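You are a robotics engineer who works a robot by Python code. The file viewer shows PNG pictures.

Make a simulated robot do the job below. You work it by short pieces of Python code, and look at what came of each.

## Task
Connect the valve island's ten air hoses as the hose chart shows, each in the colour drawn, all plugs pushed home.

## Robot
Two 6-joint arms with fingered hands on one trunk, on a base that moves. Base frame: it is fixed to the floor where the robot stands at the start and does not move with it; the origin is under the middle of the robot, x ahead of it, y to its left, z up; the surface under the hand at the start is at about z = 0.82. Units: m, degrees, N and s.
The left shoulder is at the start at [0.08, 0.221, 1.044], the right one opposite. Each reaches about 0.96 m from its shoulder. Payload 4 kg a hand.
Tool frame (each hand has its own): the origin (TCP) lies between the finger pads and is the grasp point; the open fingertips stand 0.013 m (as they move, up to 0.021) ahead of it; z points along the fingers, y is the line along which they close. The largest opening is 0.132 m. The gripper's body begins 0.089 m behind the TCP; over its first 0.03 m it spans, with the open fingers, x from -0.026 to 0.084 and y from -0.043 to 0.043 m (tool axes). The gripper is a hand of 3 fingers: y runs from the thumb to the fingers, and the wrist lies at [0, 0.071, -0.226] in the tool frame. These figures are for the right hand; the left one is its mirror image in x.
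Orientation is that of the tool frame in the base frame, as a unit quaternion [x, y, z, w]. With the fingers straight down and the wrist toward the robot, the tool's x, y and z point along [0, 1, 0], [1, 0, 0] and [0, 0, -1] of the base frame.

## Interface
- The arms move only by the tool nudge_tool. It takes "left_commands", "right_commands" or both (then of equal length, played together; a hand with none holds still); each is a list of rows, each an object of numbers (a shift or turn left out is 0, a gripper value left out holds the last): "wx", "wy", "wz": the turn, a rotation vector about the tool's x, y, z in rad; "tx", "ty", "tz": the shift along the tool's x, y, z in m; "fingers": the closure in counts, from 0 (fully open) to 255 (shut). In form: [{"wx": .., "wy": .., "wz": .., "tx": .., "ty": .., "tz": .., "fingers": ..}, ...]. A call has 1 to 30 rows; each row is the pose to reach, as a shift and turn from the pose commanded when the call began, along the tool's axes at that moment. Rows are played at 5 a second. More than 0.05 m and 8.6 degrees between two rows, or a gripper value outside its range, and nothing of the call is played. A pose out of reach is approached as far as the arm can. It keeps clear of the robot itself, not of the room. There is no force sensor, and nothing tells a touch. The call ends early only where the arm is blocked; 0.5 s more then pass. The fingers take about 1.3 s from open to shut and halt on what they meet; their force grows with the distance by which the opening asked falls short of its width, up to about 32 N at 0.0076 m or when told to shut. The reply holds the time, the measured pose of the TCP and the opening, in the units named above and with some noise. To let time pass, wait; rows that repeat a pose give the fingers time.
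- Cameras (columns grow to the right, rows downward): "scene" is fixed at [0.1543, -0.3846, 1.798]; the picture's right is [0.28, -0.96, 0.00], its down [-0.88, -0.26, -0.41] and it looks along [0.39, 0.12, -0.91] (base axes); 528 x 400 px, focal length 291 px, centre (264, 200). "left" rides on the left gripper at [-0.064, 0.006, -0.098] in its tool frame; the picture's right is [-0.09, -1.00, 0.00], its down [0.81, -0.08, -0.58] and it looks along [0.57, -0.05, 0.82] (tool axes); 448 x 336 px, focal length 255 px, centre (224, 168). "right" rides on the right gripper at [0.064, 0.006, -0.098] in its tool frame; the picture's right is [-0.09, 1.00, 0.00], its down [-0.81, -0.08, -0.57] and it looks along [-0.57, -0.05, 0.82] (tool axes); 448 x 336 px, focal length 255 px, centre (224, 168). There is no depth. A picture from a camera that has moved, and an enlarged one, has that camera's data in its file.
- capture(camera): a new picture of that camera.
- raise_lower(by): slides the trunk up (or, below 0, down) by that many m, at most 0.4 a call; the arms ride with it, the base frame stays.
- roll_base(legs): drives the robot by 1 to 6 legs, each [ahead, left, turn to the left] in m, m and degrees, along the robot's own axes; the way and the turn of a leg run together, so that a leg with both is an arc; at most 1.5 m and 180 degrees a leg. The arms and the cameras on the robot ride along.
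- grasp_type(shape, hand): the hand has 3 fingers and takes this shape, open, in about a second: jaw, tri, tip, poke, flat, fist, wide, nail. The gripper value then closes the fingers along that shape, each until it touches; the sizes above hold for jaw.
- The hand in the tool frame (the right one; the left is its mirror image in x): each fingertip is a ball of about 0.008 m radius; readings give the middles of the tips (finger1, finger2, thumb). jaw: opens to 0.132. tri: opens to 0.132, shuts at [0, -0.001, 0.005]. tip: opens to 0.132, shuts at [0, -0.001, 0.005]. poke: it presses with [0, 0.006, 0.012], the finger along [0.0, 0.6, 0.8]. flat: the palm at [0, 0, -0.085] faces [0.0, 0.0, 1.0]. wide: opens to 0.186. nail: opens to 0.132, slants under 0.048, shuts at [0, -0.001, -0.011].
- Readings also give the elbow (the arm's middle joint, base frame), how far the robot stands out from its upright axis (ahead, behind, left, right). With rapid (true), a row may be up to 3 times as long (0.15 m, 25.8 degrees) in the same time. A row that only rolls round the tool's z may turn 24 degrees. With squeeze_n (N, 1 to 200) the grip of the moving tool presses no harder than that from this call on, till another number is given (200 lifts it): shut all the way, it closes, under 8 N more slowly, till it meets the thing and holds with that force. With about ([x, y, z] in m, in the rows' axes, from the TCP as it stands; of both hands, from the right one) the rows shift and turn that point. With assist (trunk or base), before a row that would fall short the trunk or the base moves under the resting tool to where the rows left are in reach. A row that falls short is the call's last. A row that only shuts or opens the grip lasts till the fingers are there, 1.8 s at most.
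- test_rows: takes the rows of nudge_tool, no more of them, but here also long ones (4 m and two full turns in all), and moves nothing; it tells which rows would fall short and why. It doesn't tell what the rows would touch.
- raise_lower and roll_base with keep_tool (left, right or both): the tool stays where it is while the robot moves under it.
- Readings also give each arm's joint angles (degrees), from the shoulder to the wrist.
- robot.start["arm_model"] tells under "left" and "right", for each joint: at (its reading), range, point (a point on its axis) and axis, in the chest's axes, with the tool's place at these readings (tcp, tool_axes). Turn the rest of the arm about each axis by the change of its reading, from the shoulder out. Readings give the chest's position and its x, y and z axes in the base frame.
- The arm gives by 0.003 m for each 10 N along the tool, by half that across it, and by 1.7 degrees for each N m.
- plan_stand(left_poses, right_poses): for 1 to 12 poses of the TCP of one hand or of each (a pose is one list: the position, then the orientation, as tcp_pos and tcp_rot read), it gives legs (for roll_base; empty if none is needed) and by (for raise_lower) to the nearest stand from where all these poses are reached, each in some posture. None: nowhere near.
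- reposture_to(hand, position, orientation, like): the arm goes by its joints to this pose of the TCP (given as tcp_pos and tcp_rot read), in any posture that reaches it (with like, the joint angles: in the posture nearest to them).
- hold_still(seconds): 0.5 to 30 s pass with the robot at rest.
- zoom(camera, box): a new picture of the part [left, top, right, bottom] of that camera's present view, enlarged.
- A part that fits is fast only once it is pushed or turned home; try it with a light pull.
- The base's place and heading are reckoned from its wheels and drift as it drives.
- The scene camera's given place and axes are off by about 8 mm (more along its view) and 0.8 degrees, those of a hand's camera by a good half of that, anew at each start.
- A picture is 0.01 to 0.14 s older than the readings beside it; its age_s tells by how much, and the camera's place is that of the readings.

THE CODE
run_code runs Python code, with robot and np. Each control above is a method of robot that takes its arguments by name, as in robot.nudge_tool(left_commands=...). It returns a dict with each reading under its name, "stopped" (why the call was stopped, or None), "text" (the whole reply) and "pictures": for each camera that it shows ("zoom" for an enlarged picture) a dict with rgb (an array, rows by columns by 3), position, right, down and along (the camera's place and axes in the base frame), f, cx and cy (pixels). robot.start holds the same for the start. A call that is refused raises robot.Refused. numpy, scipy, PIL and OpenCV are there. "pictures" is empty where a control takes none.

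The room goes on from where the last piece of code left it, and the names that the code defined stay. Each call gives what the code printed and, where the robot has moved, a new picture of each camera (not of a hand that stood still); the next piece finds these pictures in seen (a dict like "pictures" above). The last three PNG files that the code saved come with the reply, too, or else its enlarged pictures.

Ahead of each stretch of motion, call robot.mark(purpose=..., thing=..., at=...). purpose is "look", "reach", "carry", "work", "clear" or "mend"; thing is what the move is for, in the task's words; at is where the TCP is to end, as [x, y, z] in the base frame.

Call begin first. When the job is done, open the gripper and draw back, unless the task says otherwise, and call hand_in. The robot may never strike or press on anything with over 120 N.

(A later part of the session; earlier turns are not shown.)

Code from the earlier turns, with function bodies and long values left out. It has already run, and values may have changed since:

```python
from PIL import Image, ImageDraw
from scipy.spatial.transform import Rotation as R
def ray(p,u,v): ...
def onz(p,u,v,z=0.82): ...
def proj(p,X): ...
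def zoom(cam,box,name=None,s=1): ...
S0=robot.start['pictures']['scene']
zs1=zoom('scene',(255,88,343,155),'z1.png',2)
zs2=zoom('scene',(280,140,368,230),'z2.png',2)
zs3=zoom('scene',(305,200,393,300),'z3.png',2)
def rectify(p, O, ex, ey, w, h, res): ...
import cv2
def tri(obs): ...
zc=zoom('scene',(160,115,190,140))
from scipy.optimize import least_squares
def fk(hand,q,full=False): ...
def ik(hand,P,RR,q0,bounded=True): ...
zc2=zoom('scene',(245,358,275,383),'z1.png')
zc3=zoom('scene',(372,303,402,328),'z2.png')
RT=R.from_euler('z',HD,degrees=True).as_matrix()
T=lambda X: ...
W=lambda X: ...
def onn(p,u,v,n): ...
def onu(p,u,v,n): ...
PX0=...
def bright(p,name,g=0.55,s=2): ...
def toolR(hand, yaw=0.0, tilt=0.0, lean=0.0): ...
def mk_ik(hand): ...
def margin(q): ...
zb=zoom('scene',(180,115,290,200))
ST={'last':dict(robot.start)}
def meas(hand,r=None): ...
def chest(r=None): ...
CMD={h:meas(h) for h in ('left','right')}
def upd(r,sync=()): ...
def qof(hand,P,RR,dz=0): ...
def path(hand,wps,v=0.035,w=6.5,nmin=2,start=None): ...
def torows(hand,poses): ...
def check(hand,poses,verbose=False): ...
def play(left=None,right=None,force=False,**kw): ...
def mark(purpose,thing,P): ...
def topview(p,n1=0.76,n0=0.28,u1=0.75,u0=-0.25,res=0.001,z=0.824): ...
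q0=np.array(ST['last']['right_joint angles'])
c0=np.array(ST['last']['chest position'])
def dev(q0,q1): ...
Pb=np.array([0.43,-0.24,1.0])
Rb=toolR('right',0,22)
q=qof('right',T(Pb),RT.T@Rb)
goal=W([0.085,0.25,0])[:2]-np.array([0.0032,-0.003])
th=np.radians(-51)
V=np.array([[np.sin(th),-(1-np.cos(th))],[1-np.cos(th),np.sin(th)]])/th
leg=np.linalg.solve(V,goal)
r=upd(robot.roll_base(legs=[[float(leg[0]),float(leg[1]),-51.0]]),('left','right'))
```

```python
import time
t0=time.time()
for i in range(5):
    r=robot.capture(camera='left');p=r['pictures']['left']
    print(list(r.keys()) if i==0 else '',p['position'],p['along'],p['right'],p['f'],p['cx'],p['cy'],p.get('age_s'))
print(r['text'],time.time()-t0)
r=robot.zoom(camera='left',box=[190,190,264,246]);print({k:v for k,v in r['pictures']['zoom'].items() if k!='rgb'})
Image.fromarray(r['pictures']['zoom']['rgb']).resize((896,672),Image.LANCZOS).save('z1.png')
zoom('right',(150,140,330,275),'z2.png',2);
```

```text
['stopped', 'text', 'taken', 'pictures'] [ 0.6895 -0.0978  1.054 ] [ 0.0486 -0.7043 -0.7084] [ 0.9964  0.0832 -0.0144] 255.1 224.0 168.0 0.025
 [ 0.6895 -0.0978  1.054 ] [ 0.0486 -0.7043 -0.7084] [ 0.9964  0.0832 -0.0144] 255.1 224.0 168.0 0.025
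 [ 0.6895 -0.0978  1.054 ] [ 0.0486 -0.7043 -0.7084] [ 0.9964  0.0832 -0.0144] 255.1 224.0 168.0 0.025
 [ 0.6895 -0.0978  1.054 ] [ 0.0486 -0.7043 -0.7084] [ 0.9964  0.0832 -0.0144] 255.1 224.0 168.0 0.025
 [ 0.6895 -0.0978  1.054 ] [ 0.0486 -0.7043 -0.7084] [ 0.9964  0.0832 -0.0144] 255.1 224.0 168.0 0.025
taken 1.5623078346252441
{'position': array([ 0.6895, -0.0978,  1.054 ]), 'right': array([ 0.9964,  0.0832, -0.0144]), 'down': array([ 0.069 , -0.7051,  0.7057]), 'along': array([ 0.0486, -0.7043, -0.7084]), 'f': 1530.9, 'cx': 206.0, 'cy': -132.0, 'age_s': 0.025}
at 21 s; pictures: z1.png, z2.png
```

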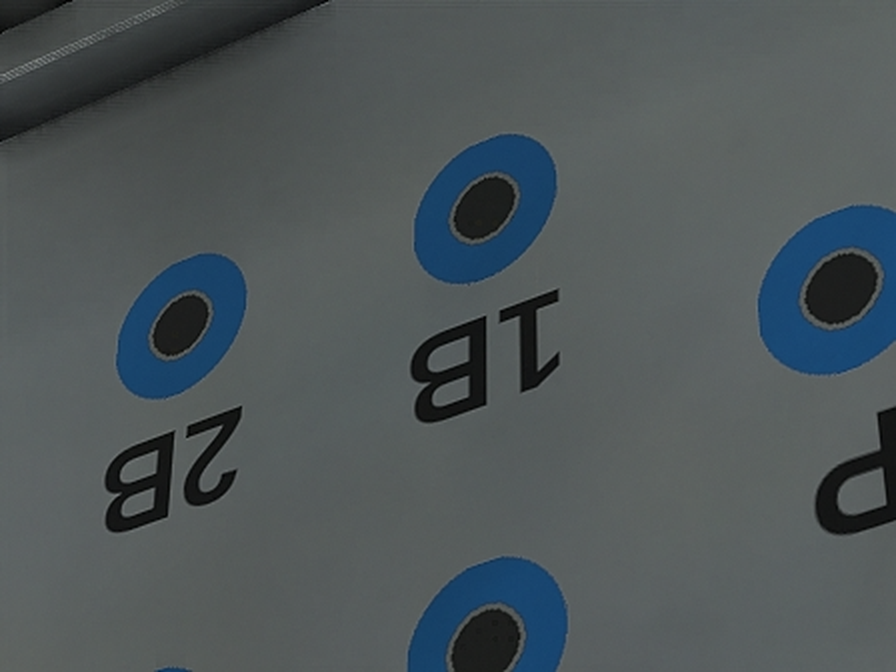

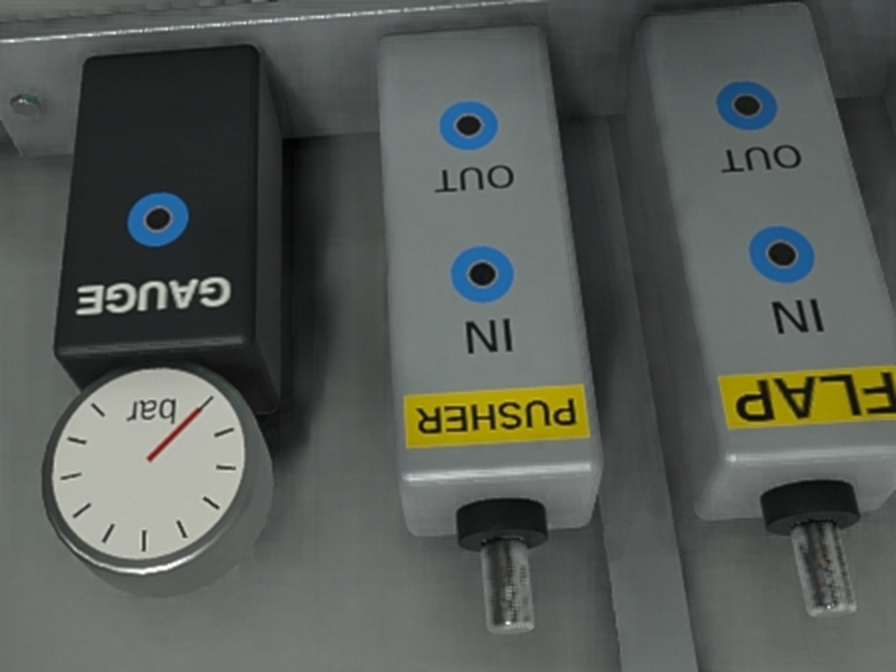

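```python
from scipy import ndimage as ndi
COLS={'SUPPLY':0.598,'STOP':0.509,'GUIDE':0.429,'P':0.35,'1':0.312,'2':0.274,'3':0.236,'4':0.198,'M':0.16,'FLAP':0.081,'PUSHER':0.001,'GAUGE':-0.089}
PDEF={'SUPPLY':('SUPPLY',0),'P':('P',0),'M':('M',0),'GAUGE':('GAUGE',0)}
for k in ('STOP','GUIDE','FLAP','PUSHER'): PDEF[k+' IN']=(k,1);PDEF[k+' OUT']=(k,-1)
for k in '1234': PDEF[k+'A']=(k,1);PDEF[k+'B']=(k,-1)
CK=list(COLS)
# panel: n0,yaw,zmid,dz,roll(z per u),lean(n per z), column u's
PAN=np.r_[0.722,0,0.88,0.025,0,0,[COLS[k] for k in CK]]
HE={c:np.zeros(6) for c in ('left','right','scene')}
def port(k,pan=None):
    pan=PAN if pan is None else pan
    c,l=PDEF[k];u=pan[6+CK.index(c)]
    return np.array([pan[0]-pan[1]*(u-0.25)+pan[5]*l*pan[3],u,pan[2]+l*pan[3]+pan[4]*(u-0.25)])
def rawcam(p):
    M=np.c_[p['right'],p['down'],p['along']];U,_,Vt=np.linalg.svd(M)
    return T(np.array(p['position'])),RT.T@(U@Vt)
def corr(cam,d): return cam[0]+cam[1]@d[:3],cam[1]@R.from_rotvec(d[3:]).as_matrix()
def cproj(cam,X):
    Y=(np.asarray(X)-cam[0])@cam[1];return Y[...,:2]/Y[...,2:3]
def cray(cam,xy):
    d=cam[1]@np.r_[xy,1.];return cam[0],d/np.linalg.norm(d)
def cplane(cam,xy,axis,val):
    o,d=cray(cam,xy);return o+d*(val-o[axis])/d[axis]
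INTR={'scene':(S0['f'],264.,200.,528,400),'left':(255.1,224.,168.,448,336),'right':(seen['right']['f'],224.,168.,448,336)}
def nrm(p,u,v): return np.array([(u-p['cx'])/p['f'],(v-p['cy'])/p['f']])
def pix(p,xy): return np.asarray(xy)*p['f']+[p['cx'],p['cy']]
def zoomat(camname,xy,half):
    f,cx,cy,w,h=INTR[camname];c=np.array(xy)*f+[cx,cy];hh=max(half*f,h/12);hw=hh*w/h
    hh=min(hh,h/2);hw=min(hw,w/2)
    c=np.clip(c,[hw,hh],[w-hw,h-hh])
    return robot.zoom(camera=camname,box=[int(round(x)) for x in (c[0]-hw,c[1]-hh,c[0]+hw,c[1]+hh)])['pictures']['zoom']
def sample(p,cam,X):
    uv=(pix(p,cproj(cam,X))-0.5).astype(np.float32)
    return cv2.remap(p['rgb'],uv[...,0],uv[...,1],cv2.INTER_LINEAR,borderValue=(0,0,0))
RRING=0.009
def blueness(im):
    im=im.astype(np.float32);return (im[...,2]-im[...,0])/(im.sum(-1)+25)
def findring(p,cam,X,search=0.004,dbg=None):
    res=0.0002;N=int((RRING+search+0.002)/res);g=np.arange(-N,N+1)*res
    a,b=np.meshgrid(g,g);G=X+a[...,None]*[0,-1,0]+b[...,None]*[0,0,-1]
    im=sample(p,cam,G);bl=blueness(im);m=np.clip((bl-0.08)/0.14,0,1).astype(np.float32)
    k=np.arange(-int(RRING*1.2/res),int(RRING*1.2/res)+1)*res;rr=np.hypot(*np.meshgrid(k,k))
    ker=((rr<RRING)&(rr>RRING*0.72)).astype(np.float32);ker/=ker.sum();k2=((rr>RRING*1.02)&(rr<RRING*1.2)).astype(np.float32);ker-=k2/k2.sum()
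    sc=cv2.filter2D(m,-1,ker);sc[np.hypot(a,b)>search]=-1;j,i=np.unravel_index(sc.argmax(),sc.shape)
    if dbg is not None: dbg.append(im)
    if sc[j,i]<0.35: return None
    c=np.array([a[j,i],b[j,i]]);an=np.radians(np.arange(0,360,4));rs=np.arange(0.72,1.28,0.01)*RRING;E=[]
    for t in an:
        pts=c+rs[:,None]*[np.cos(t),np.sin(t)];v=ndi.map_coordinates(bl,[(pts[:,1]/res+N),(pts[:,0]/res+N)],order=1)
        hi,lo=v[:8].mean(),v[-8:].mean()
        if hi<0.18 or lo>0.14 or lo<-0.08: continue
        q=np.nonzero(v<(hi+lo)/2)[0]
        if len(q)==0 or q[0]==0: continue
        q=q[0];fr=(v[q-1]-(hi+lo)/2)/(v[q-1]-v[q]);E.append(c+(rs[q-1]+fr*(rs[q]-rs[q-1]))*np.array([np.cos(t),np.sin(t)]))
    E=np.array(E)
    if len(E)<40: return None
    s=least_squares(lambda x:(np.hypot(*(E-x[:2]*1e-3).T)-x[2]*1e-3)*1e3,np.r_[c*1e3,RRING*1e3],loss='cauchy',f_scale=0.15)
    good=np.abs(s.fun)<0.45
    if good.sum()<40: return None
    Xc=X+np.array([0,-s.x[0],-s.x[1]])*1e-3
    return cproj(cam,Xc),Xc,s.x[2],int(good.sum())
VIEWS=[]
def view(camname,search=0.004,keys=None,store=True,show=False,maxd=2):
    p0=robot.capture(camera=camname)['pictures'][camname];raw=rawcam(p0);cam=corr(raw,HE[camname]);obs={};dbg=[];info={}
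    f,cx,cy,w,h=INTR[camname]
    for k in (keys or PDEF):
        X=port(k);Y=(X-cam[0])@cam[1]
        if Y[2]<0.03 or np.linalg.norm(Y)>maxd: continue
        uv=Y[:2]/Y[2]*f+[cx,cy]
        if not(6<uv[0]<w-6 and 6<uv[1]<h-6): continue
        bl=blueness(sample(p0,cam,X+np.stack(np.meshgrid([0],np.linspace(-1,1,15),np.linspace(-1,1,15)),-1).reshape(15,15,3)*(RRING+search/2)))
        if (bl>0.15).mean()<0.04: continue
        z=zoomat(camname,Y[:2]/Y[2],(RRING+search+0.003)*1.15/Y[2])
        o=findring(z,cam,X,search,dbg)
        if o: obs[k]=o[0];info[k]=((o[1]-X)[1:]*1e3).round(2).tolist()+[round(o[2],2),o[3]]
    v=dict(cam=camname,raw=raw,obs=obs,info=info,d=np.zeros(6),p=p0,clock=ST['last']['clock'])
    if camname!='scene': v['tcp']=meas(camname);v['cmd']=CMD[camname]
    if store and obs: VIEWS.append(v)
    if show: print(camname,info)
    return v
vl=view('left',0.016,show=True);vr=view('right',0.016,show=True);vs=view('scene',0.008,show=True)
```

```text
left {'PUSHER IN': [14.1, 9.94, np.float64(8.71), 71], 'PUSHER OUT': [14.07, 10.8, np.float64(8.75), 90]}
right {}
scene {'GAUGE': [0.09, 2.64, np.float64(9.74), 59]}
at 21 s; pictures: 063_zoom.png, 064_zoom.png, 066_zoom.png
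```

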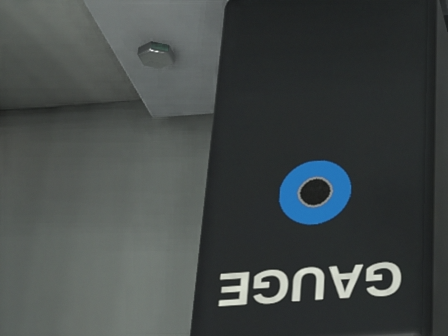

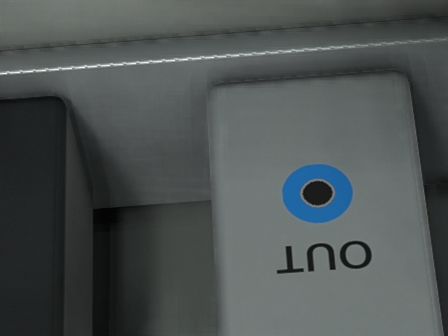

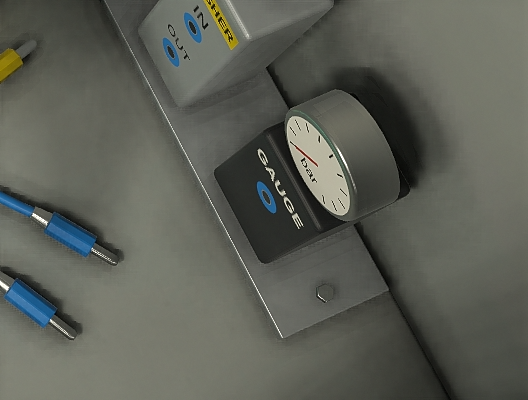

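```python
PAN0=PAN.copy()
SIG={'left':(0.0045,0.5),'right':(0.0045,0.5),'scene':(0.012,1.0)}
EXTRA=[]   # functions (pan,he)->residuals
from scipy.sparse import lil_matrix
def ba(views=None,verbose=True,sp=0.0005,sr=0.08):
    global PAN
    views=views or VIEWS;cs=['left','right','scene'];nv=len(views);npn=len(PAN)
    def unpack(x): return x[:npn]*1e-3,{c:x[npn+6*i:npn+6*i+6]*1e-3 for i,c in enumerate(cs)},x[npn+18:].reshape(nv,6)*1e-3
    def fv(v,pan,he,d,PP):
        cam=corr(corr(v['raw'],d),he[v['cam']]);X=np.array([PP[k] for k in v['obs']]);o=np.array(list(v['obs'].values()))
        s=v.get('s',0.0003 if v['cam']=='scene' else 0.0006)
        sg=np.r_[[sp]*3,[np.radians(sr)]*3] if v['cam']!='scene' else np.ones(6)*1e-5
        return np.r_[((cproj(cam,X)-o)/s).ravel(),d/sg]
    def f0(pan,he):
        out=[(pan[:6]-PAN0[:6])/[0.03,0.03,0.03,0.005,0.002,0.002],(pan[6:]-PAN0[6:])/0.03]
        for c in cs: out.append(he[c]/np.r_[[SIG[c][0]]*3,[np.radians(SIG[c][1])]*3])
        for e in EXTRA: out.append(e(pan,he))
        return np.concatenate(out)
    def f(x):
        pan,he,ds=unpack(x);PP={k:port(k,pan) for k in PDEF}
        return np.concatenate([f0(pan,he)]+[fv(v,pan,he,d,PP) for v,d in zip(views,ds)])
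    x0=np.r_[PAN,np.concatenate([HE[c] for c in cs]),np.concatenate([v['d'] for v in views])]*1e3
    ng=npn+18;n0=len(f0(PAN,HE));sz=[2*len(v['obs'])+6 for v in views];off=np.cumsum([n0]+sz)
    def jac(x):
        r0=f(x);J=np.zeros((len(r0),len(x)));h=1e-4
        for i in range(ng):
            y=x.copy();y[i]+=h;J[:,i]=(f(y)-r0)/h
        for j in range(6):
            y=x.copy();y[ng+j::6]+=h;dd=(f(y)-r0)/h
            for k in range(nv): J[off[k]:off[k+1],ng+6*k+j]=dd[off[k]:off[k+1]]
        return J
    s=least_squares(f,x0,jac=jac,loss='soft_l1',f_scale=2.0,max_nfev=30)
    PAN,he,ds=unpack(s.x);HE.update(he)
    for v,d in zip(views,ds): v['d']=d
    if verbose:
        sd=np.sqrt(np.diag(np.linalg.inv(s.jac.T@s.jac)))
        print('rms',np.sqrt(np.mean(s.fun**2)).round(2),'views',nv);print('PAN',PAN[:6],'sd',sd[:6].round(2));print(dict(zip(CK,PAN[6:].round(4).tolist())))
        for i,c in enumerate(cs): print(c,(HE[c][:3]*1e3).round(2),np.degrees(HE[c][3:]).round(2),'sd',sd[npn+6*i:npn+6*i+3].round(2),np.degrees(sd[npn+6*i+3:npn+6*i+6]*1e-3).round(2))
        print('view rms',[round(float(np.sqrt(np.mean(s.fun[off[k]:off[k+1]-6]**2))),1) for k in range(nv)])
        print('view shift mm',[round(float(np.linalg.norm(d[:3])*1e3),1) for d in ds])
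    return s
man=[]
for v,d in ((vr,{'GAUGE':(181.5,184),'PUSHER OUT':(244,165),'PUSHER IN':(247,195),'FLAP OUT':(300,161),'FLAP IN':(307,191)}),
 (vl,{'P':(260,213),'1B':(231,207),'1A':(230,244),'2B':(204,217),'2A':(201,253),'3B':(182,226),'3A':(177,261),'4B':(160,234),'4A':(153,269),'M':(137,257),'GUIDE OUT':(328,169),'GUIDE IN':(343,208),'STOP OUT':(417,134),'FLAP OUT':(105,255),'FLAP IN':(94,286),'PUSHER OUT':(74,266),'PUSHER IN':(63,297)})):
    man.append(dict(cam=v['cam'],raw=v['raw'],obs={k:nrm(v['p'],*uv) for k,uv in d.items()},d=np.zeros(6),s=0.003))
man.append(dict(cam='scene',raw=vs['raw'],obs={k:nrm(p,u/2,v/2) for k,(p,u,v) in PX0.items()},d=np.zeros(6),s=0.0006))
ba(man);VIEWS.clear()
vl=view('left',0.005,show=True);vr=view('right',0.005,show=True);vs=view('scene',0.004,show=True)
ba();
```

```text
rms 0.46 views 3
PAN [ 0.7212 -0.0048  0.8913  0.0241  0.0001  0.0004] sd [4.62 6.98 4.43 0.34 1.93 1.98]
{'SUPPLY': 0.6208, 'STOP': 0.5311, 'GUIDE': 0.4512, 'P': 0.3714, '1': 0.3331, '2': 0.2951, '3': 0.2575, '4': 0.219, 'M': 0.1813, 'FLAP': 0.1012, 'PUSHER': 0.0215, 'GAUGE': -0.0685}
left [-2.46  0.88  6.18] [-0.17  0.09 -0.01] sd [4.11 3.67 4.03] [0.37 0.33 0.34]
right [-1.36  1.33 -2.21] [-0.09 -0.06  0.  ] sd [3.85 3.62 3.77] [0.45 0.45 0.34]
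scene [-6.93 -0.71 -3.45] [ 1.23 -0.12  0.18] sd [6.69 6.7  9.13] [0.33 0.34 0.39]
view rms [0.1, 0.7, 0.3]
view shift mm [0.0, 0.1, 0.0]
left {'P': [-0.2, 0.44, np.float64(8.45), 90], 'M': [0.72, 0.65, np.float64(8.46), 90], 'STOP OUT': [-0.77, 0.58, np.float64(8.43), 90], 'GUIDE IN': [-0.43, -0.0, np.float64(8.46), 90], 'GUIDE OUT': [-0.48, 0.66, np.float64(8.44), 90], 'FLAP IN': [0.93, 0.4, np.float64(8.46), 90], 'FLAP OUT': [1.21, 1.03, np.float64(8.43), 90], 'PUSHER IN': [0.89, 0.44, np.float64(8.43), 71], 'PUSHER OUT': [1.19, 1.11, np.float64(8.44), 90], '1A': [0.19, 0.14, np.float64(8.46), 90], '1B': [0.24, 0.77, np.float64(8.44), 90], '2A': [0.38, 0.16, np.float64(8.46), 90], '2B': [0.46, 0.79, np.float64(8.44), 90], '3A': [0.08, 0.2, np.float64(8.46), 90], '3B': [0.18, 0.82, np.float64(8.45), 90], '4A': [0.8, 0.3, np.float64(8.46), 90], '4B': [0.95, 0.93, np.float64(8.45), 90]}
right {'M': [-0.96, 0.33, np.float64(8.47), 41], 'GAUGE': [0.5, -0.01, np.float64(8.87), 90], 'FLAP IN': [-0.17, 0.01, np.float64(8.39), 90], 'FLAP OUT': [-0.17, 0.45, np.float64(8.39), 90], 'PUSHER IN': [0.16, -0.07, np.float64(8.41), 90], 'PUSHER OUT': [0.08, 0.29, np.float64(8.42), 90]}
scene {'GAUGE': [-0.14, -0.8, np.float64(9.72), 59]}
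rms 0.31 views 3
PAN [ 0.7228 -0.0079  0.8899  0.0241 -0.0002  0.    ] sd [4.92 6.36 4.38 0.36 1.73 1.94]
{'SUPPLY': 0.598, 'STOP': 0.5327, 'GUIDE': 0.4521, 'P': 0.3716, '1': 0.3334, '2': 0.2952, '3': 0.257, '4': 0.2189, 'M': 0.1807, 'FLAP': 0.1005, 'PUSHER': 0.0203, 'GAUGE': -0.0699}
left [-0.97  1.05  5.08] [0.06 0.01 0.04] sd [4.23 3.58 3.92] [0.2  0.28 0.27]
right [-3.12  0.56 -3.44] [-0.09 -0.    0.  ] sd [4.5  3.5  3.86] [0.4  0.36 0.21]
scene [-2.35 -5.57  2.07] [ 0.68 -0.33 -0.12] sd [10.25 10.51 11.83] [0.69 0.66 0.96]
view rms [0.1, 0.1, 0.0]
view shift mm [0.1, 0.1, 0.0]
at 21 s; pictures: 090_zoom.png, 091_zoom.png, 093_zoom.png
```

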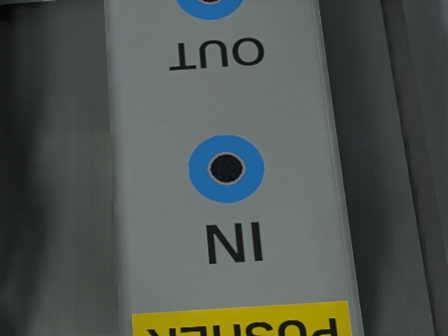

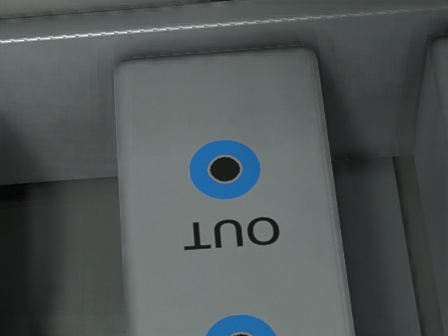

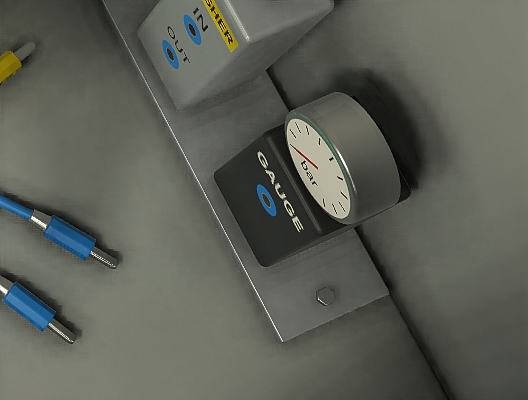

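```python
RRING=0.00845
def camtool(hand):
    v=[v for v in VIEWS if v['cam']==hand][0]
    P,RR=v['tcp'];return RR.T@(v['raw'][0]-P),RR.T@v['raw'][1]
CT0={}
for h,s in (('left',-1),('right',1)):
    print(h,camtool(h));CT0[h]=camtool(h)
def ballcurve(cam,c,r,n=90):
    d=c-cam[0];D=np.linalg.norm(d);d/=D;a=np.cross(d,[0,1,0.3]);a/=np.linalg.norm(a);b=np.cross(d,a);t=np.linspace(0,2*np.pi,n)
    return cproj(cam,c-d*r*r/D+r*np.sqrt(1-r*r/D/D)*(np.cos(t)[:,None]*a+np.sin(t)[:,None]*b))
def tipsheet(hand,name,half=0.014,g=0.6):
    cam=corr(CT0[hand],HE[hand]);ims=[];ps=[]
    for c in np.array(ST['last'][hand+'_fingertips']):
        Y=(c-cam[0])@cam[1];z=zoomat(hand,Y[:2]/Y[2],half/Y[2]);ps.append(z)
        im=Image.fromarray((255*(z['rgb']/255.)**g).astype(np.uint8));d=ImageDraw.Draw(im)
        for q in pix(z,ballcurve(cam,c,0.008))-0.5: d.point(tuple(q),fill=(255,0,0))
        ims.append(np.array(im))
    Image.fromarray(np.hstack(ims)).save(name);return ps
tl=tipsheet('left','z1.png');tr=tipsheet('right','z2.png')
```

```text
left (array([-0.0643,  0.0052, -0.0997]), array([[-0.0916,  0.8162,  0.5705],
       [-0.9958, -0.0753, -0.052 ],
       [ 0.0005, -0.5728,  0.8197]]))
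right (array([ 0.0634,  0.0074, -0.0973]), array([[-0.0925, -0.8136, -0.574 ],
       [ 0.9957, -0.0755, -0.0534],
       [ 0.0001, -0.5764,  0.8171]]))
at 21 s; pictures: z1.png, z2.png
```

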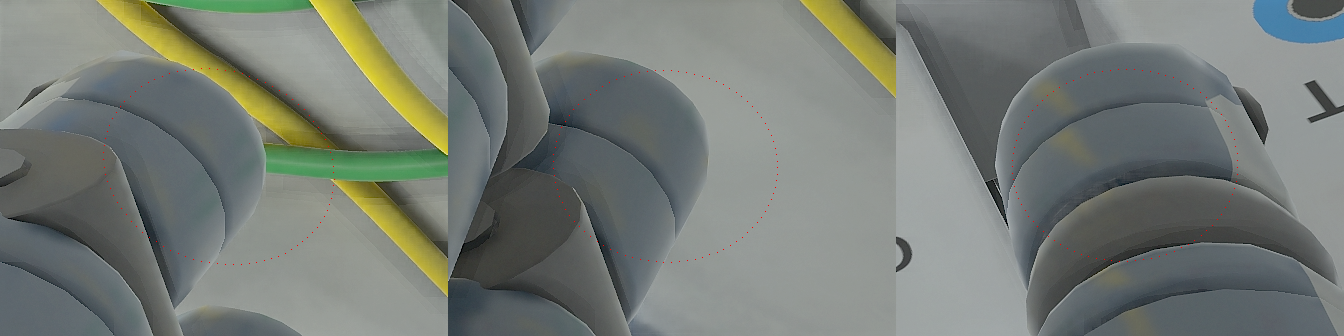

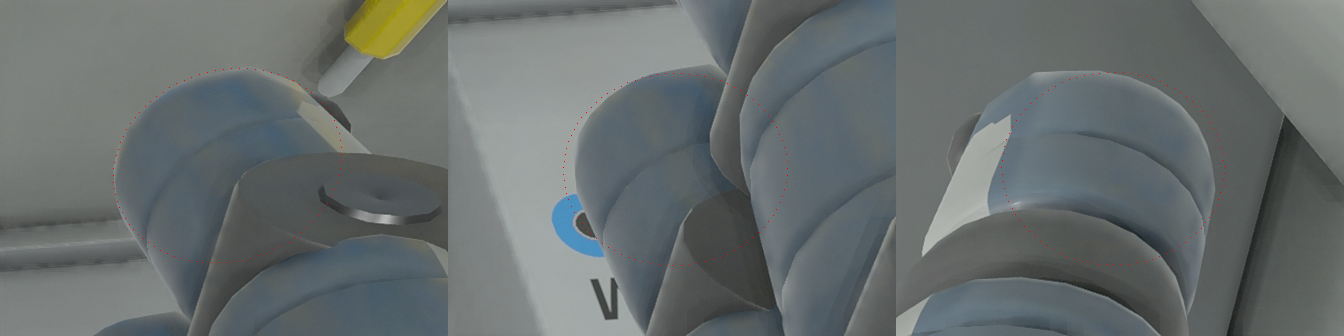

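```python
OFFS=np.array([0.345,0.255,0.175,0.095,0.057,0.019,-0.019,-0.057,-0.095,-0.175,-0.255,-0.345])
def e_struct(pan,he):
    u=pan[6:]-OFFS;return np.r_[(u-u.mean())/np.r_[0.002,[0.0005]*10,0.002],(pan[3]-0.024)/0.0003]
EXTRA[:]=[e_struct]
VIEWS[:]=[v for v in VIEWS if v['cam']!='scene']+[man[2]]
ba()
def camof(v): return corr(corr(v['raw'],v['d']),HE[v['cam']])
SC=lambda:camof(man[2])
def topv(p,cam,n,u,half=0.04,res=0.0001,z=0.826,yaw=0):
    g=np.arange(-half,half,res)+res/2;a,b=np.meshgrid(g,g);c,s=np.cos(np.radians(yaw)),np.sin(np.radians(yaw))
    G=np.array([n,u,z])+a[...,None]*[s,-c,0]+b[...,None]*[-c,-s,0]
    return sample(p,cam,G)
g1=zoom('left',(150,52,230,112),'z1.png',2)
g2=zoom('scene',(230,150,300,216),'z2.png',2)
g3=zoom('left',(262,45,342,105),'z3.png',2)
```

```text
rms 0.32 views 3
PAN [ 0.7224 -0.0063  0.8906  0.024  -0.      0.0003] sd [3.44 5.75 3.51 0.06 1.65 1.93]
{'SUPPLY': 0.6214, 'STOP': 0.5316, 'GUIDE': 0.4516, 'P': 0.3715, '1': 0.3335, '2': 0.2955, '3': 0.2575, '4': 0.2195, 'M': 0.1815, 'FLAP': 0.1015, 'PUSHER': 0.0217, 'GAUGE': -0.0683}
left [-1.3   1.56  5.81] [ 0.06  0.03 -0.02] sd [3.26 3.38 3.71] [0.2  0.25 0.25]
right [-2.29  0.58 -2.68] [-0.16  0.09 -0.03] sd [3.26 3.43 3.6 ] [0.37 0.33 0.2 ]
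scene [-7.43 -0.02 -2.4 ] [ 1.29 -0.04  0.23] sd [6.23 5.26 3.91] [0.24 0.32 0.33]
view rms [0.1, 0.1, 0.3]
view shift mm [0.1, 0.0, 0.0]
at 21 s; pictures: z1.png, z2.png, z3.png
```

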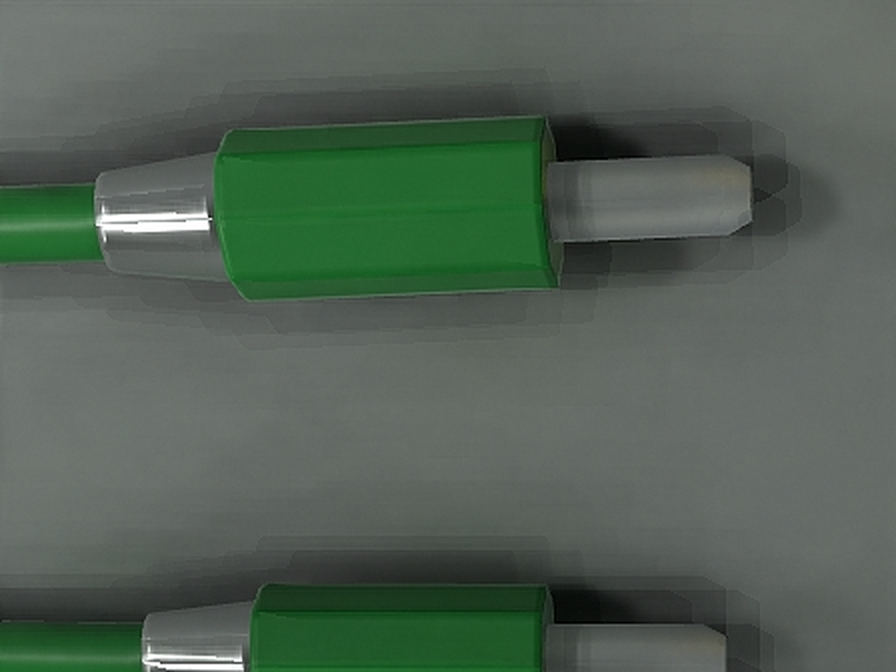

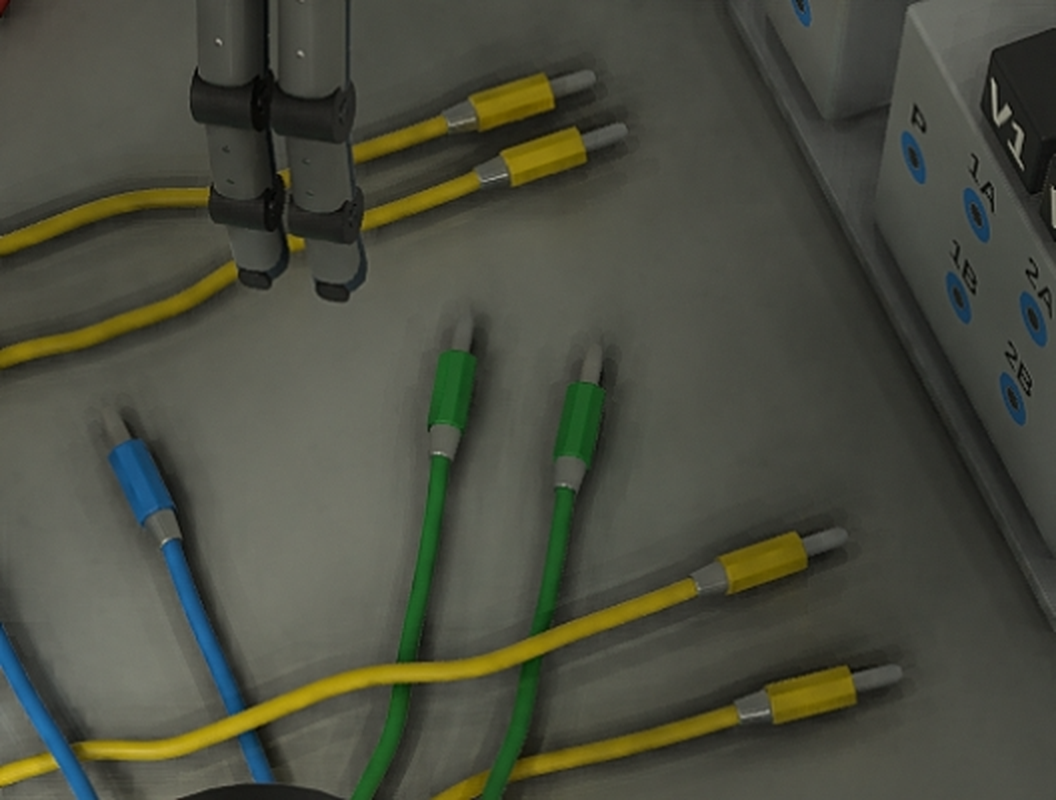

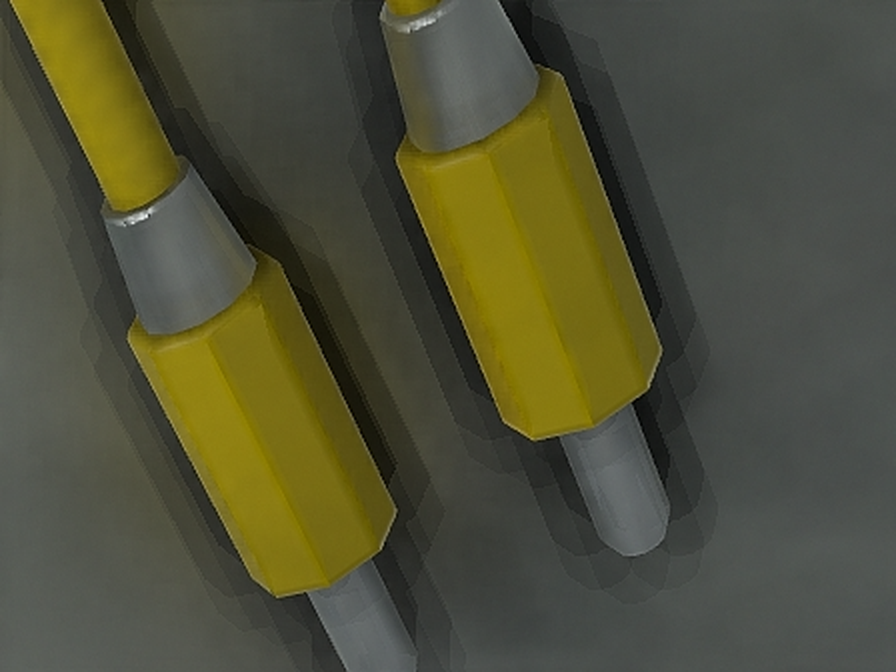

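```python
def tri2(obs):
    A=np.zeros((3,3));b=np.zeros(3);rs=[cray(c,xy) for c,xy in obs]
    for o,d in rs:
        M=np.eye(3)-np.outer(d,d);A+=M;b+=M@o
    X=np.linalg.solve(A,b);return X,np.array([np.linalg.norm(np.cross(X-o,d)) for o,d in rs])*1e3
cl=camof(vl);pts=[]
for a,b in [((750,195),(465,315)),((552,201),(457,353)),((224,214),(446,423)),((99,222),(440,455))]:
    X,e=tri2([(cl,nrm(g1,a[0]/2,a[1]/2)),(SC(),nrm(g2,b[0]/2,b[1]/2))]);print(X,e)
    pts.append(cplane(cl,nrm(g1,a[0]/2,a[1]/2),2,0.828))
print([np.linalg.norm(pts[i+1]-pts[i])*1e3 for i in range(3)])
print(tri2([(cl,nrm(g3,637/2,535/2)),(SC(),nrm(g2,595/2,77/2))]))
D=((pts[1]-cl[0])@cl[1])[2];k=D/g1['f']/2*1e3
print('widths: body',176*k,'stem',80*k,'hose',77*k,'ferrule',130*k,100*k, 'tip',55*k)
cr=camof(vr);g4=zoom('right',(135,70,215,130),'z1.png',2);g5=zoom('scene',(290,260,356,320),'z2.png',2)
g6=zoom('scene',(200,115,266,165),'z3.png',2)
```

```text
[0.5894 0.4072 0.8275] [0.0637 0.0637]
[0.581  0.3944 0.8292] [0.5531 0.5531]
[0.5677 0.3722 0.8298] [1.0945 1.0945]
[0.5623 0.363  0.8289] [0.6339 0.6339]
[np.float64(15.81481537256573), np.float64(26.422525712190627), np.float64(10.198845502471647)]
(array([0.6633, 0.4748, 0.8257]), array([0.3829, 0.3829]))
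widths: body 14.032476869169404 stem 6.378398576895183 hose 6.1392086302616145 ferrule 10.364897687454674 7.97299822111898 tip 4.3851490216154385
at 21 s; pictures: z1.png, z2.png, z3.png
```

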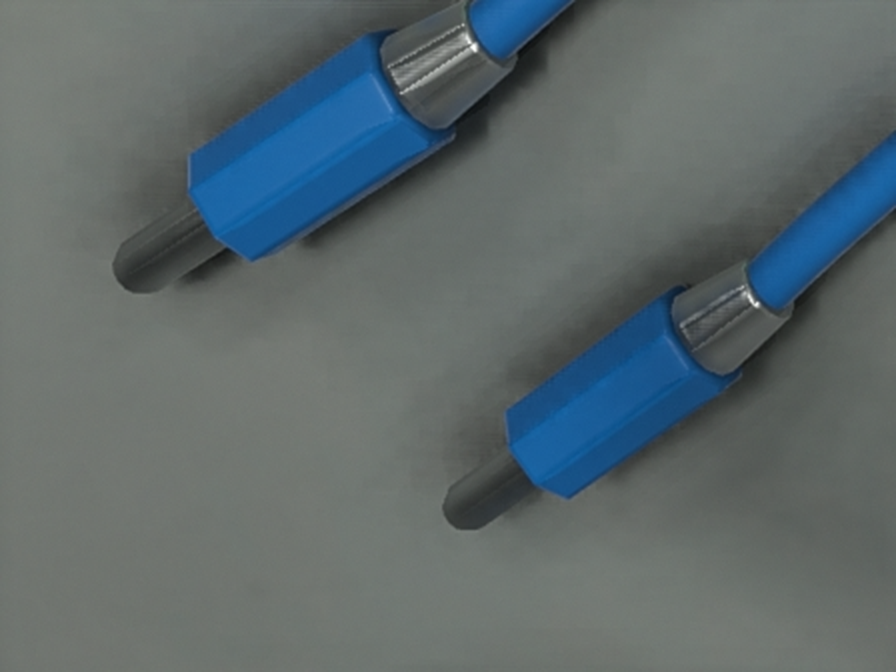

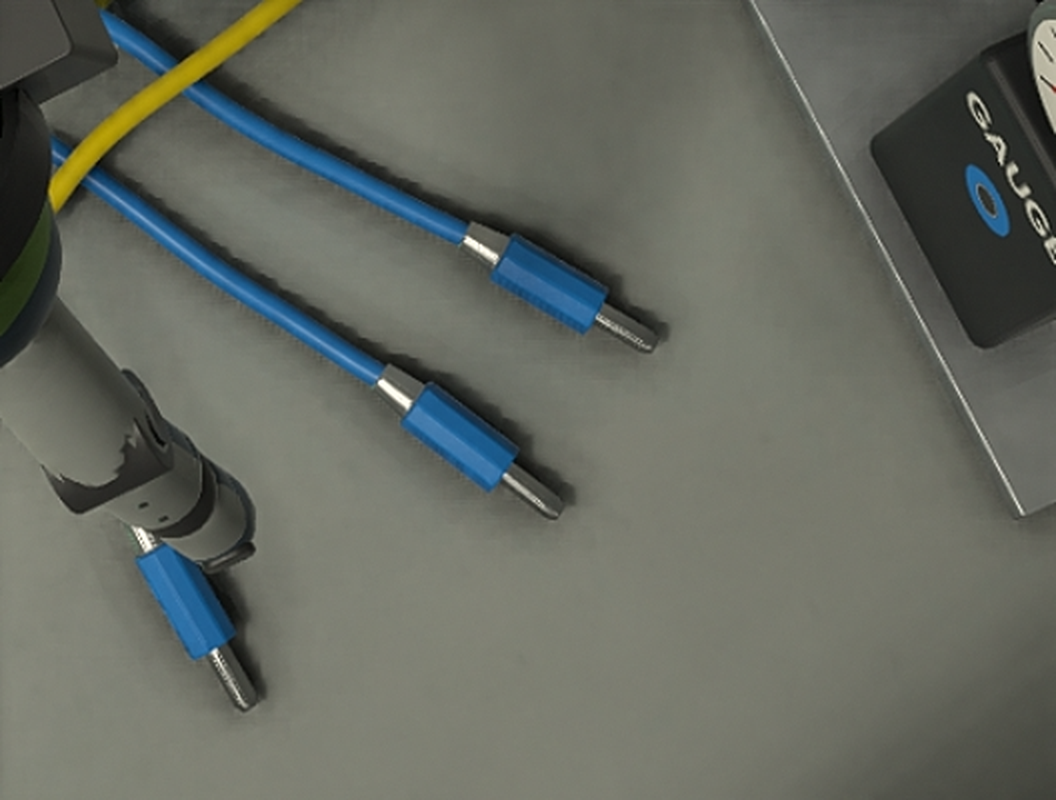

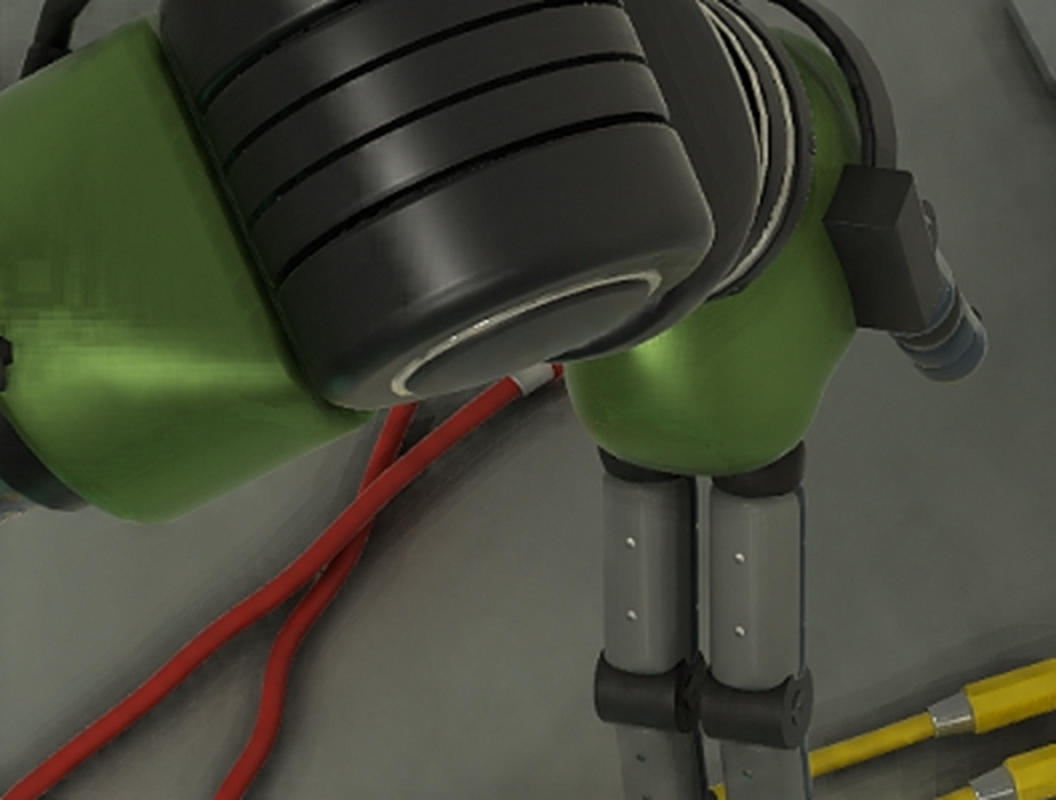

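```python
pr=vr['p']
print('chart corner',tri2([(cr,nrm(pr,235.5,288)),(SC(),nrm(zs3,753/2,290/2))]))
print('pusher top front corner',cplane(cr,nrm(pr,270,239),0,0.722),cplane(SC(),nrm(zs3,572/2,388/2),0,0.722))
print('island top',cplane(SC(),nrm(zs2,547/2,570/2),0,0.722),'V4 top front',tri2([(cl,nrm(vl['p'],136,327)),(SC(),nrm(zs2,525/2,438/2))]))
print('V4 bottom front',cplane(SC(),nrm(zs2,508/2,474/2),2,0.945))
print('dial centre',tri2([(cr,nrm(pr,180,232.5)),(SC(),nrm(zs3,665/2,555/2))]))
print('supply top',cplane(SC(),nrm(zs1,226/2,285/2),0,0.722))
print('plate front edge',cplane(cr,nrm(pr,142,146),2,0.827))
for nm,p,uv in [('Rb rear',zb,(513,216)),('Rb tip',zb,(582,157)),('Ra rear',zb,(453,200)),('Ra tip',zb,(487,117))]:
    print(nm,cplane(SC(),nrm(p,uv[0]/2,uv[1]/2),2,0.8275))
print('table corners',cplane(SC(),nrm(zc,247,245),2,0.821),cplane(SC(),nrm(zc2,243,254),2,0.821),cplane(SC(),nrm(zc3,303,138),2,0.821))
print('walls',cplane(SC(),nrm(zc3,528,270),0,0.785),cplane(SC(),nrm(zs1,97,50),0,0.785))
zz=zoom('scene',(195,85,275,185),'z1.png',2)
zz=zoom('scene',(210,215,320,320),'z2.png',2)
for hz in (1.40,1.443,1.47,1.50):
  for h in ('left','right'):
    print(hz,h,[(k,round(min(margin(qof(h,port(k)-[d,0,0],toolR(h,0,3),hz-1.443)) for d in (0.02,0.06)))) for k in ('SUPPLY','STOP OUT','STOP IN','GUIDE OUT','GUIDE IN','P','1B','1A','2B','2A','3B','3A','4B','4A','M','FLAP OUT','FLAP IN','PUSHER OUT','GAUGE')])
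```

```text
chart corner (array([ 0.7788, -0.0033,  1.02  ]), array([0.7323, 0.7323]))
pusher top front corner [0.722  0.0448 0.9753] [ 0.722  -0.0033  0.9713]
island top [0.722  0.1629 0.9476] V4 top front (array([0.7287, 0.2032, 0.9751]), array([0.2, 0.2]))
V4 bottom front [0.7281 0.204  0.945 ]
dial centre (array([ 0.7266, -0.0681,  0.9586]), array([0.0257, 0.0257]))
supply top [0.722  0.5854 0.9416]
plate front edge [ 0.7069 -0.13    0.827 ]
Rb rear [0.5579 0.6162 0.8275]
Rb tip [0.5971 0.6346 0.8275]
Ra rear [0.5365 0.6345 0.8275]
Ra tip [0.5659 0.6718 0.8275]
table corners [0.342  0.7553 0.821 ] [ 0.3363 -0.1999  0.821 ] [ 0.7801 -0.2022  0.821 ]
walls [ 0.785  -0.2333  0.8726] [0.785  0.7527 0.8417]
1.4 left [('SUPPLY', 21), ('STOP OUT', 17), ('STOP IN', 11), ('GUIDE OUT', 11), ('GUIDE IN', 6), ('P', 4), ('1B', 5), ('1A', 0), ('2B', 4), ('2A', -2), ('3B', 4), ('3A', -2), ('4B', 4), ('4A', -2), ('M', 2), ('FLAP OUT', -99), ('FLAP IN', -99), ('PUSHER OUT', -99), ('GAUGE', -99)]
1.4 right [('SUPPLY', -99), ('STOP OUT', -99), ('STOP IN', -99), ('GUIDE OUT', -99), ('GUIDE IN', -99), ('P', -99), ('1B', 6), ('1A', -1), ('2B', 5), ('2A', -2), ('3B', 4), ('3A', -2), ('4B', 4), ('4A', -2), ('M', 2), ('FLAP OUT', 9), ('FLAP IN', 3), ('PUSHER OUT', 13), ('GAUGE', 17)]
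1.443 left [('SUPPLY', 26), ('STOP OUT', 22), ('STOP IN', 16), ('GUIDE OUT', 17), ('GUIDE IN', 11), ('P', 9), ('1B', 11), ('1A', 5), ('2B', 10), ('2A', 4), ('3B', 10), ('3A', 3), ('4B', 11), ('4A', 3), ('M', 8), ('FLAP OUT', -99), ('FLAP IN', -99), ('PUSHER OUT', -99), ('GAUGE', -99)]
1.443 right [('SUPPLY', -99), ('STOP OUT', -99), ('STOP IN', -99), ('GUIDE OUT', -99), ('GUIDE IN', -99), ('P', -99), ('1B', -99), ('1A', 6), ('2B', 12), ('2A', 4), ('3B', 10), ('3A', 3), ('4B', 10), ('4A', 4), ('M', 8), ('FLAP OUT', 14), ('FLAP IN', 8), ('PUSHER OUT', 19), ('GAUGE', 22)]
1.47 left [('SUPPLY', 29), ('STOP OUT', 26), ('STOP IN', 19), ('GUIDE OUT', 20), ('GUIDE IN', 14), ('P', 13), ('1B', 15), ('1A', 8), ('2B', 14), ('2A', 7), ('3B', 14), ('3A', 7), ('4B', -99), ('4A', 7), ('M', -99), ('FLAP OUT', -99), ('FLAP IN', -99), ('PUSHER OUT', -99), ('GAUGE', -99)]
1.47 right [('SUPPLY', -99), ('STOP OUT', -99), ('STOP IN', -99), ('GUIDE OUT', -99), ('GUIDE IN', -99), ('P', -99), ('1B', -99), ('1A', -99), ('2B', -99), ('2A', 8), ('3B', 15), ('3A', 7), ('4B', 14), ('4A', 7), ('M', 11), ('FLAP OUT', 18), ('FLAP IN', 11), ('PUSHER OUT', 22), ('GAUGE', 26)]
1.5 left [('SUPPLY', 34), ('STOP OUT', 30), ('STOP IN', 23), ('GUIDE OUT', 24), ('GUIDE IN', 18), ('P', 17), ('1B', 19), ('1A', 12), ('2B', 19), ('2A', 11), ('3B', -99), ('3A', 11), ('4B', -99), ('4A', 12), ('M', -99), ('FLAP OUT', -99), ('FLAP IN', -99), ('PUSHER OUT', -99), ('GAUGE', -99)]
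1.5 right [('SUPPLY', -99), ('STOP OUT', -99), ('STOP IN', -99), ('GUIDE OUT', -99), ('GUIDE IN', -99), ('P', -99), ('1B', -99), ('1A', -99), ('2B', -99), ('2A', -99), ('3B', -99), ('3A', 12), ('4B', 18), ('4A', 12), ('M', 16), ('FLAP OUT', 22), ('FLAP IN', 15), ('PUSHER OUT', 26), ('GAUGE', 30)]
at 21 s; pictures: z1.png, z2.png
```

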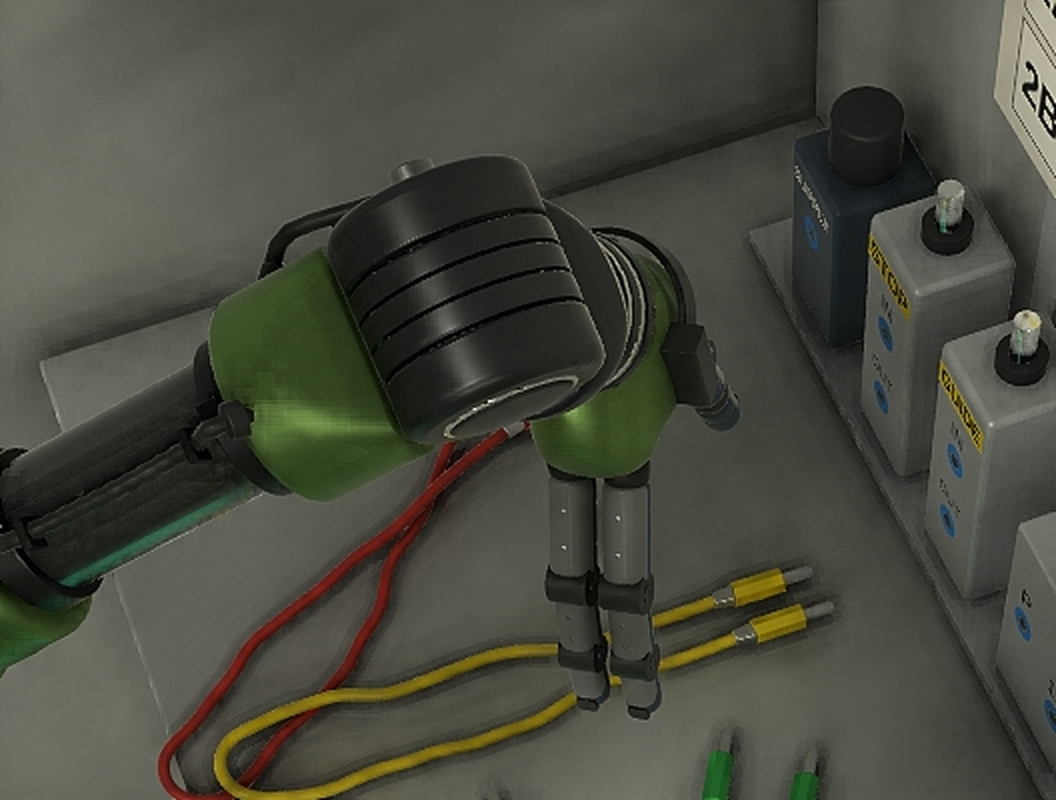

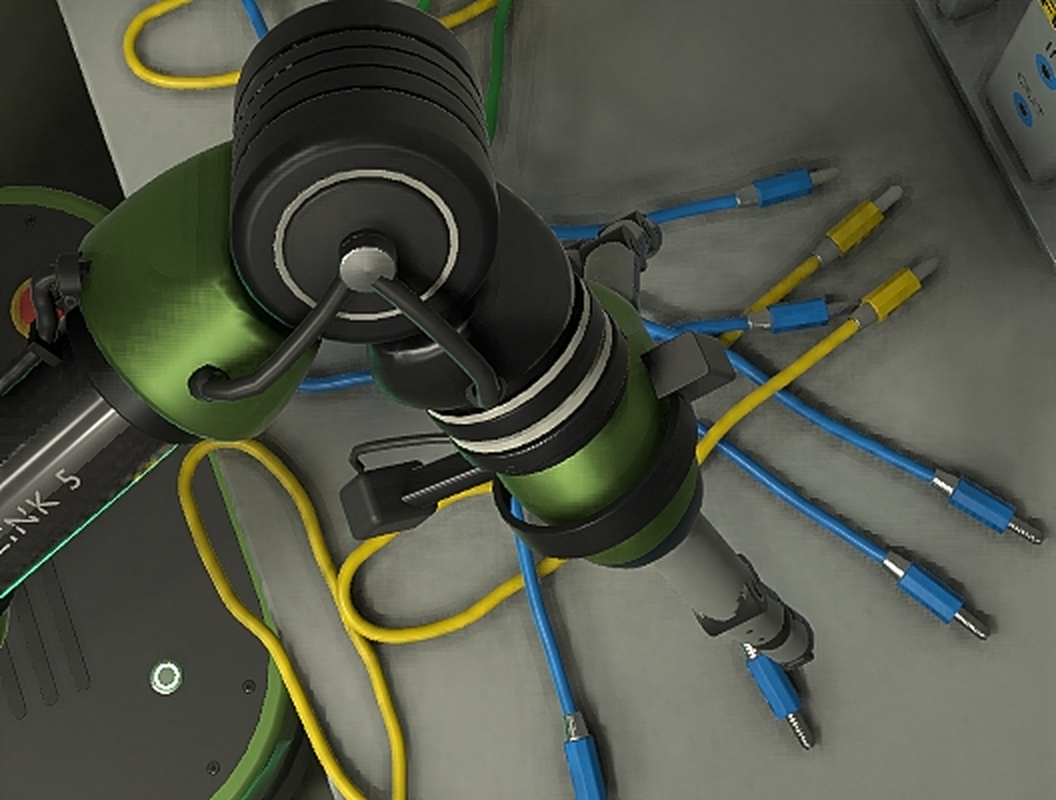

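```python
tip=np.array([0.5971,0.6346,0.8275]);yaw=25
dv=lambda yaw:np.array([np.cos(np.radians(yaw)),np.sin(np.radians(yaw)),0])
g=tip-0.0385*dv(yaw);hov=np.r_[g[:2],0.885]
pl=path('left',[(np.array([0.567,0.55,0.935]),toolR('left',0,5),140),(hov,toolR('left',yaw,2),208)])
print(check('left',pl),len(pl))
mark('reach','red hose plug',hov)
r=play(left=pl);print(r['left_fingertips'])
v=view('left',0.006,show=True);ba();
tipsheet('left','z1.png');
```

```text
8.074863110421276 12
left at [0.5629 0.6182 0.8852] err mm [ 0.7004 -0.1046  0.2   ] deg [ 0.01  0.16 -0.01] open 0.0235
[[-0.0116, 0.0198, 0.0049], [0.0123, 0.02, 0.0049], [-0.0004, -0.0214, 0.004]]
left {'SUPPLY': [-2.74, 2.94, np.float64(8.4), 90]}
rms 0.33 views 4
PAN [ 0.7255 -0.0092  0.8904  0.024   0.0005 -0.0001] sd [1.66 5.35 3.59 0.06 1.61 1.91]
{'SUPPLY': 0.6229, 'STOP': 0.5331, 'GUIDE': 0.453, 'P': 0.373, '1': 0.335, '2': 0.297, '3': 0.259, '4': 0.221, 'M': 0.183, 'FLAP': 0.103, 'PUSHER': 0.0231, 'GAUGE': -0.0669}
left [2.45 2.53 7.46] [ 0.06 -0.06  0.14] sd [2.17 2.56 2.77] [0.2  0.24 0.23]
right [-0.28  1.08 -0.58] [-0.23  0.03  0.08] sd [2.53 3.36 2.84] [0.37 0.32 0.18]
scene [-7.04 -2.09 -1.02] [1.32 0.06 0.37] sd [5.92 5.08 3.82] [0.23 0.31 0.32]
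view rms [0.1, 0.1, 0.3, 0.1]
view shift mm [0.2, 0.0, 0.0, 0.2]
at 25 s; pictures: scene, left, z1.png
```

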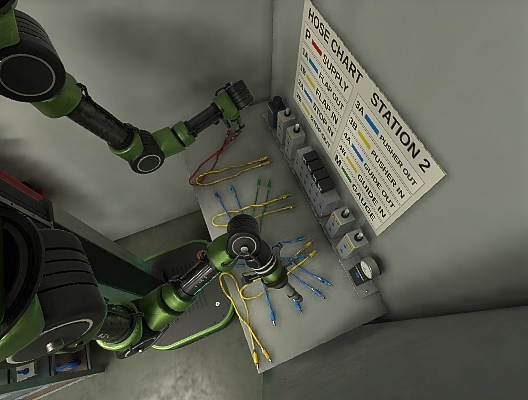

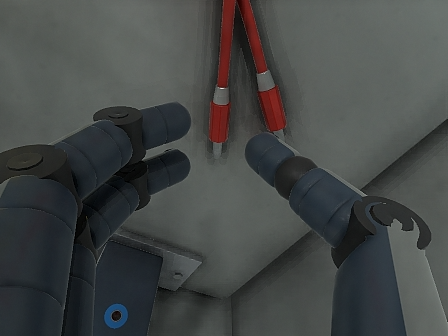

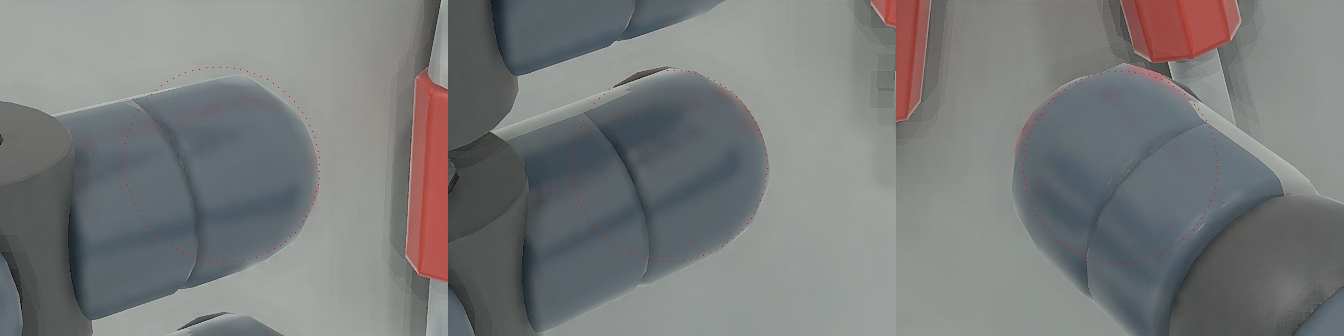

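```python
ct=corr(CT0['left'],HE['left']);p=v['p']
for nm,uv,x in [('f1 DIP disc',(116,116),-0.012-0.0105),('f1 PIP disc',(22,160),-0.012-0.0125),('f1 DIP inner',(143,150),-0.012),('th DIP',(293,176),-0.002),('th PIP disc',(388,213),-0.0135),('th outer',(428,238),-0.005)]:
    print(nm,cplane(ct,nrm(p,*uv),0,x))
zoom('left',(0,70,448,336),'z1.png',2)
zoom('scene',(200,70,280,150),'z2.png',2);
```

```text
f1 DIP disc [-0.0225  0.0334 -0.0192]
f1 PIP disc [-0.0245  0.0427 -0.049 ]
f1 DIP inner [-0.012   0.0253 -0.0214]
th DIP [-0.002  -0.0296 -0.0161]
th PIP disc [-0.0135 -0.0458 -0.046 ]
th outer [-0.005  -0.0617 -0.0462]
at 25 s; pictures: z1.png, z2.png
```

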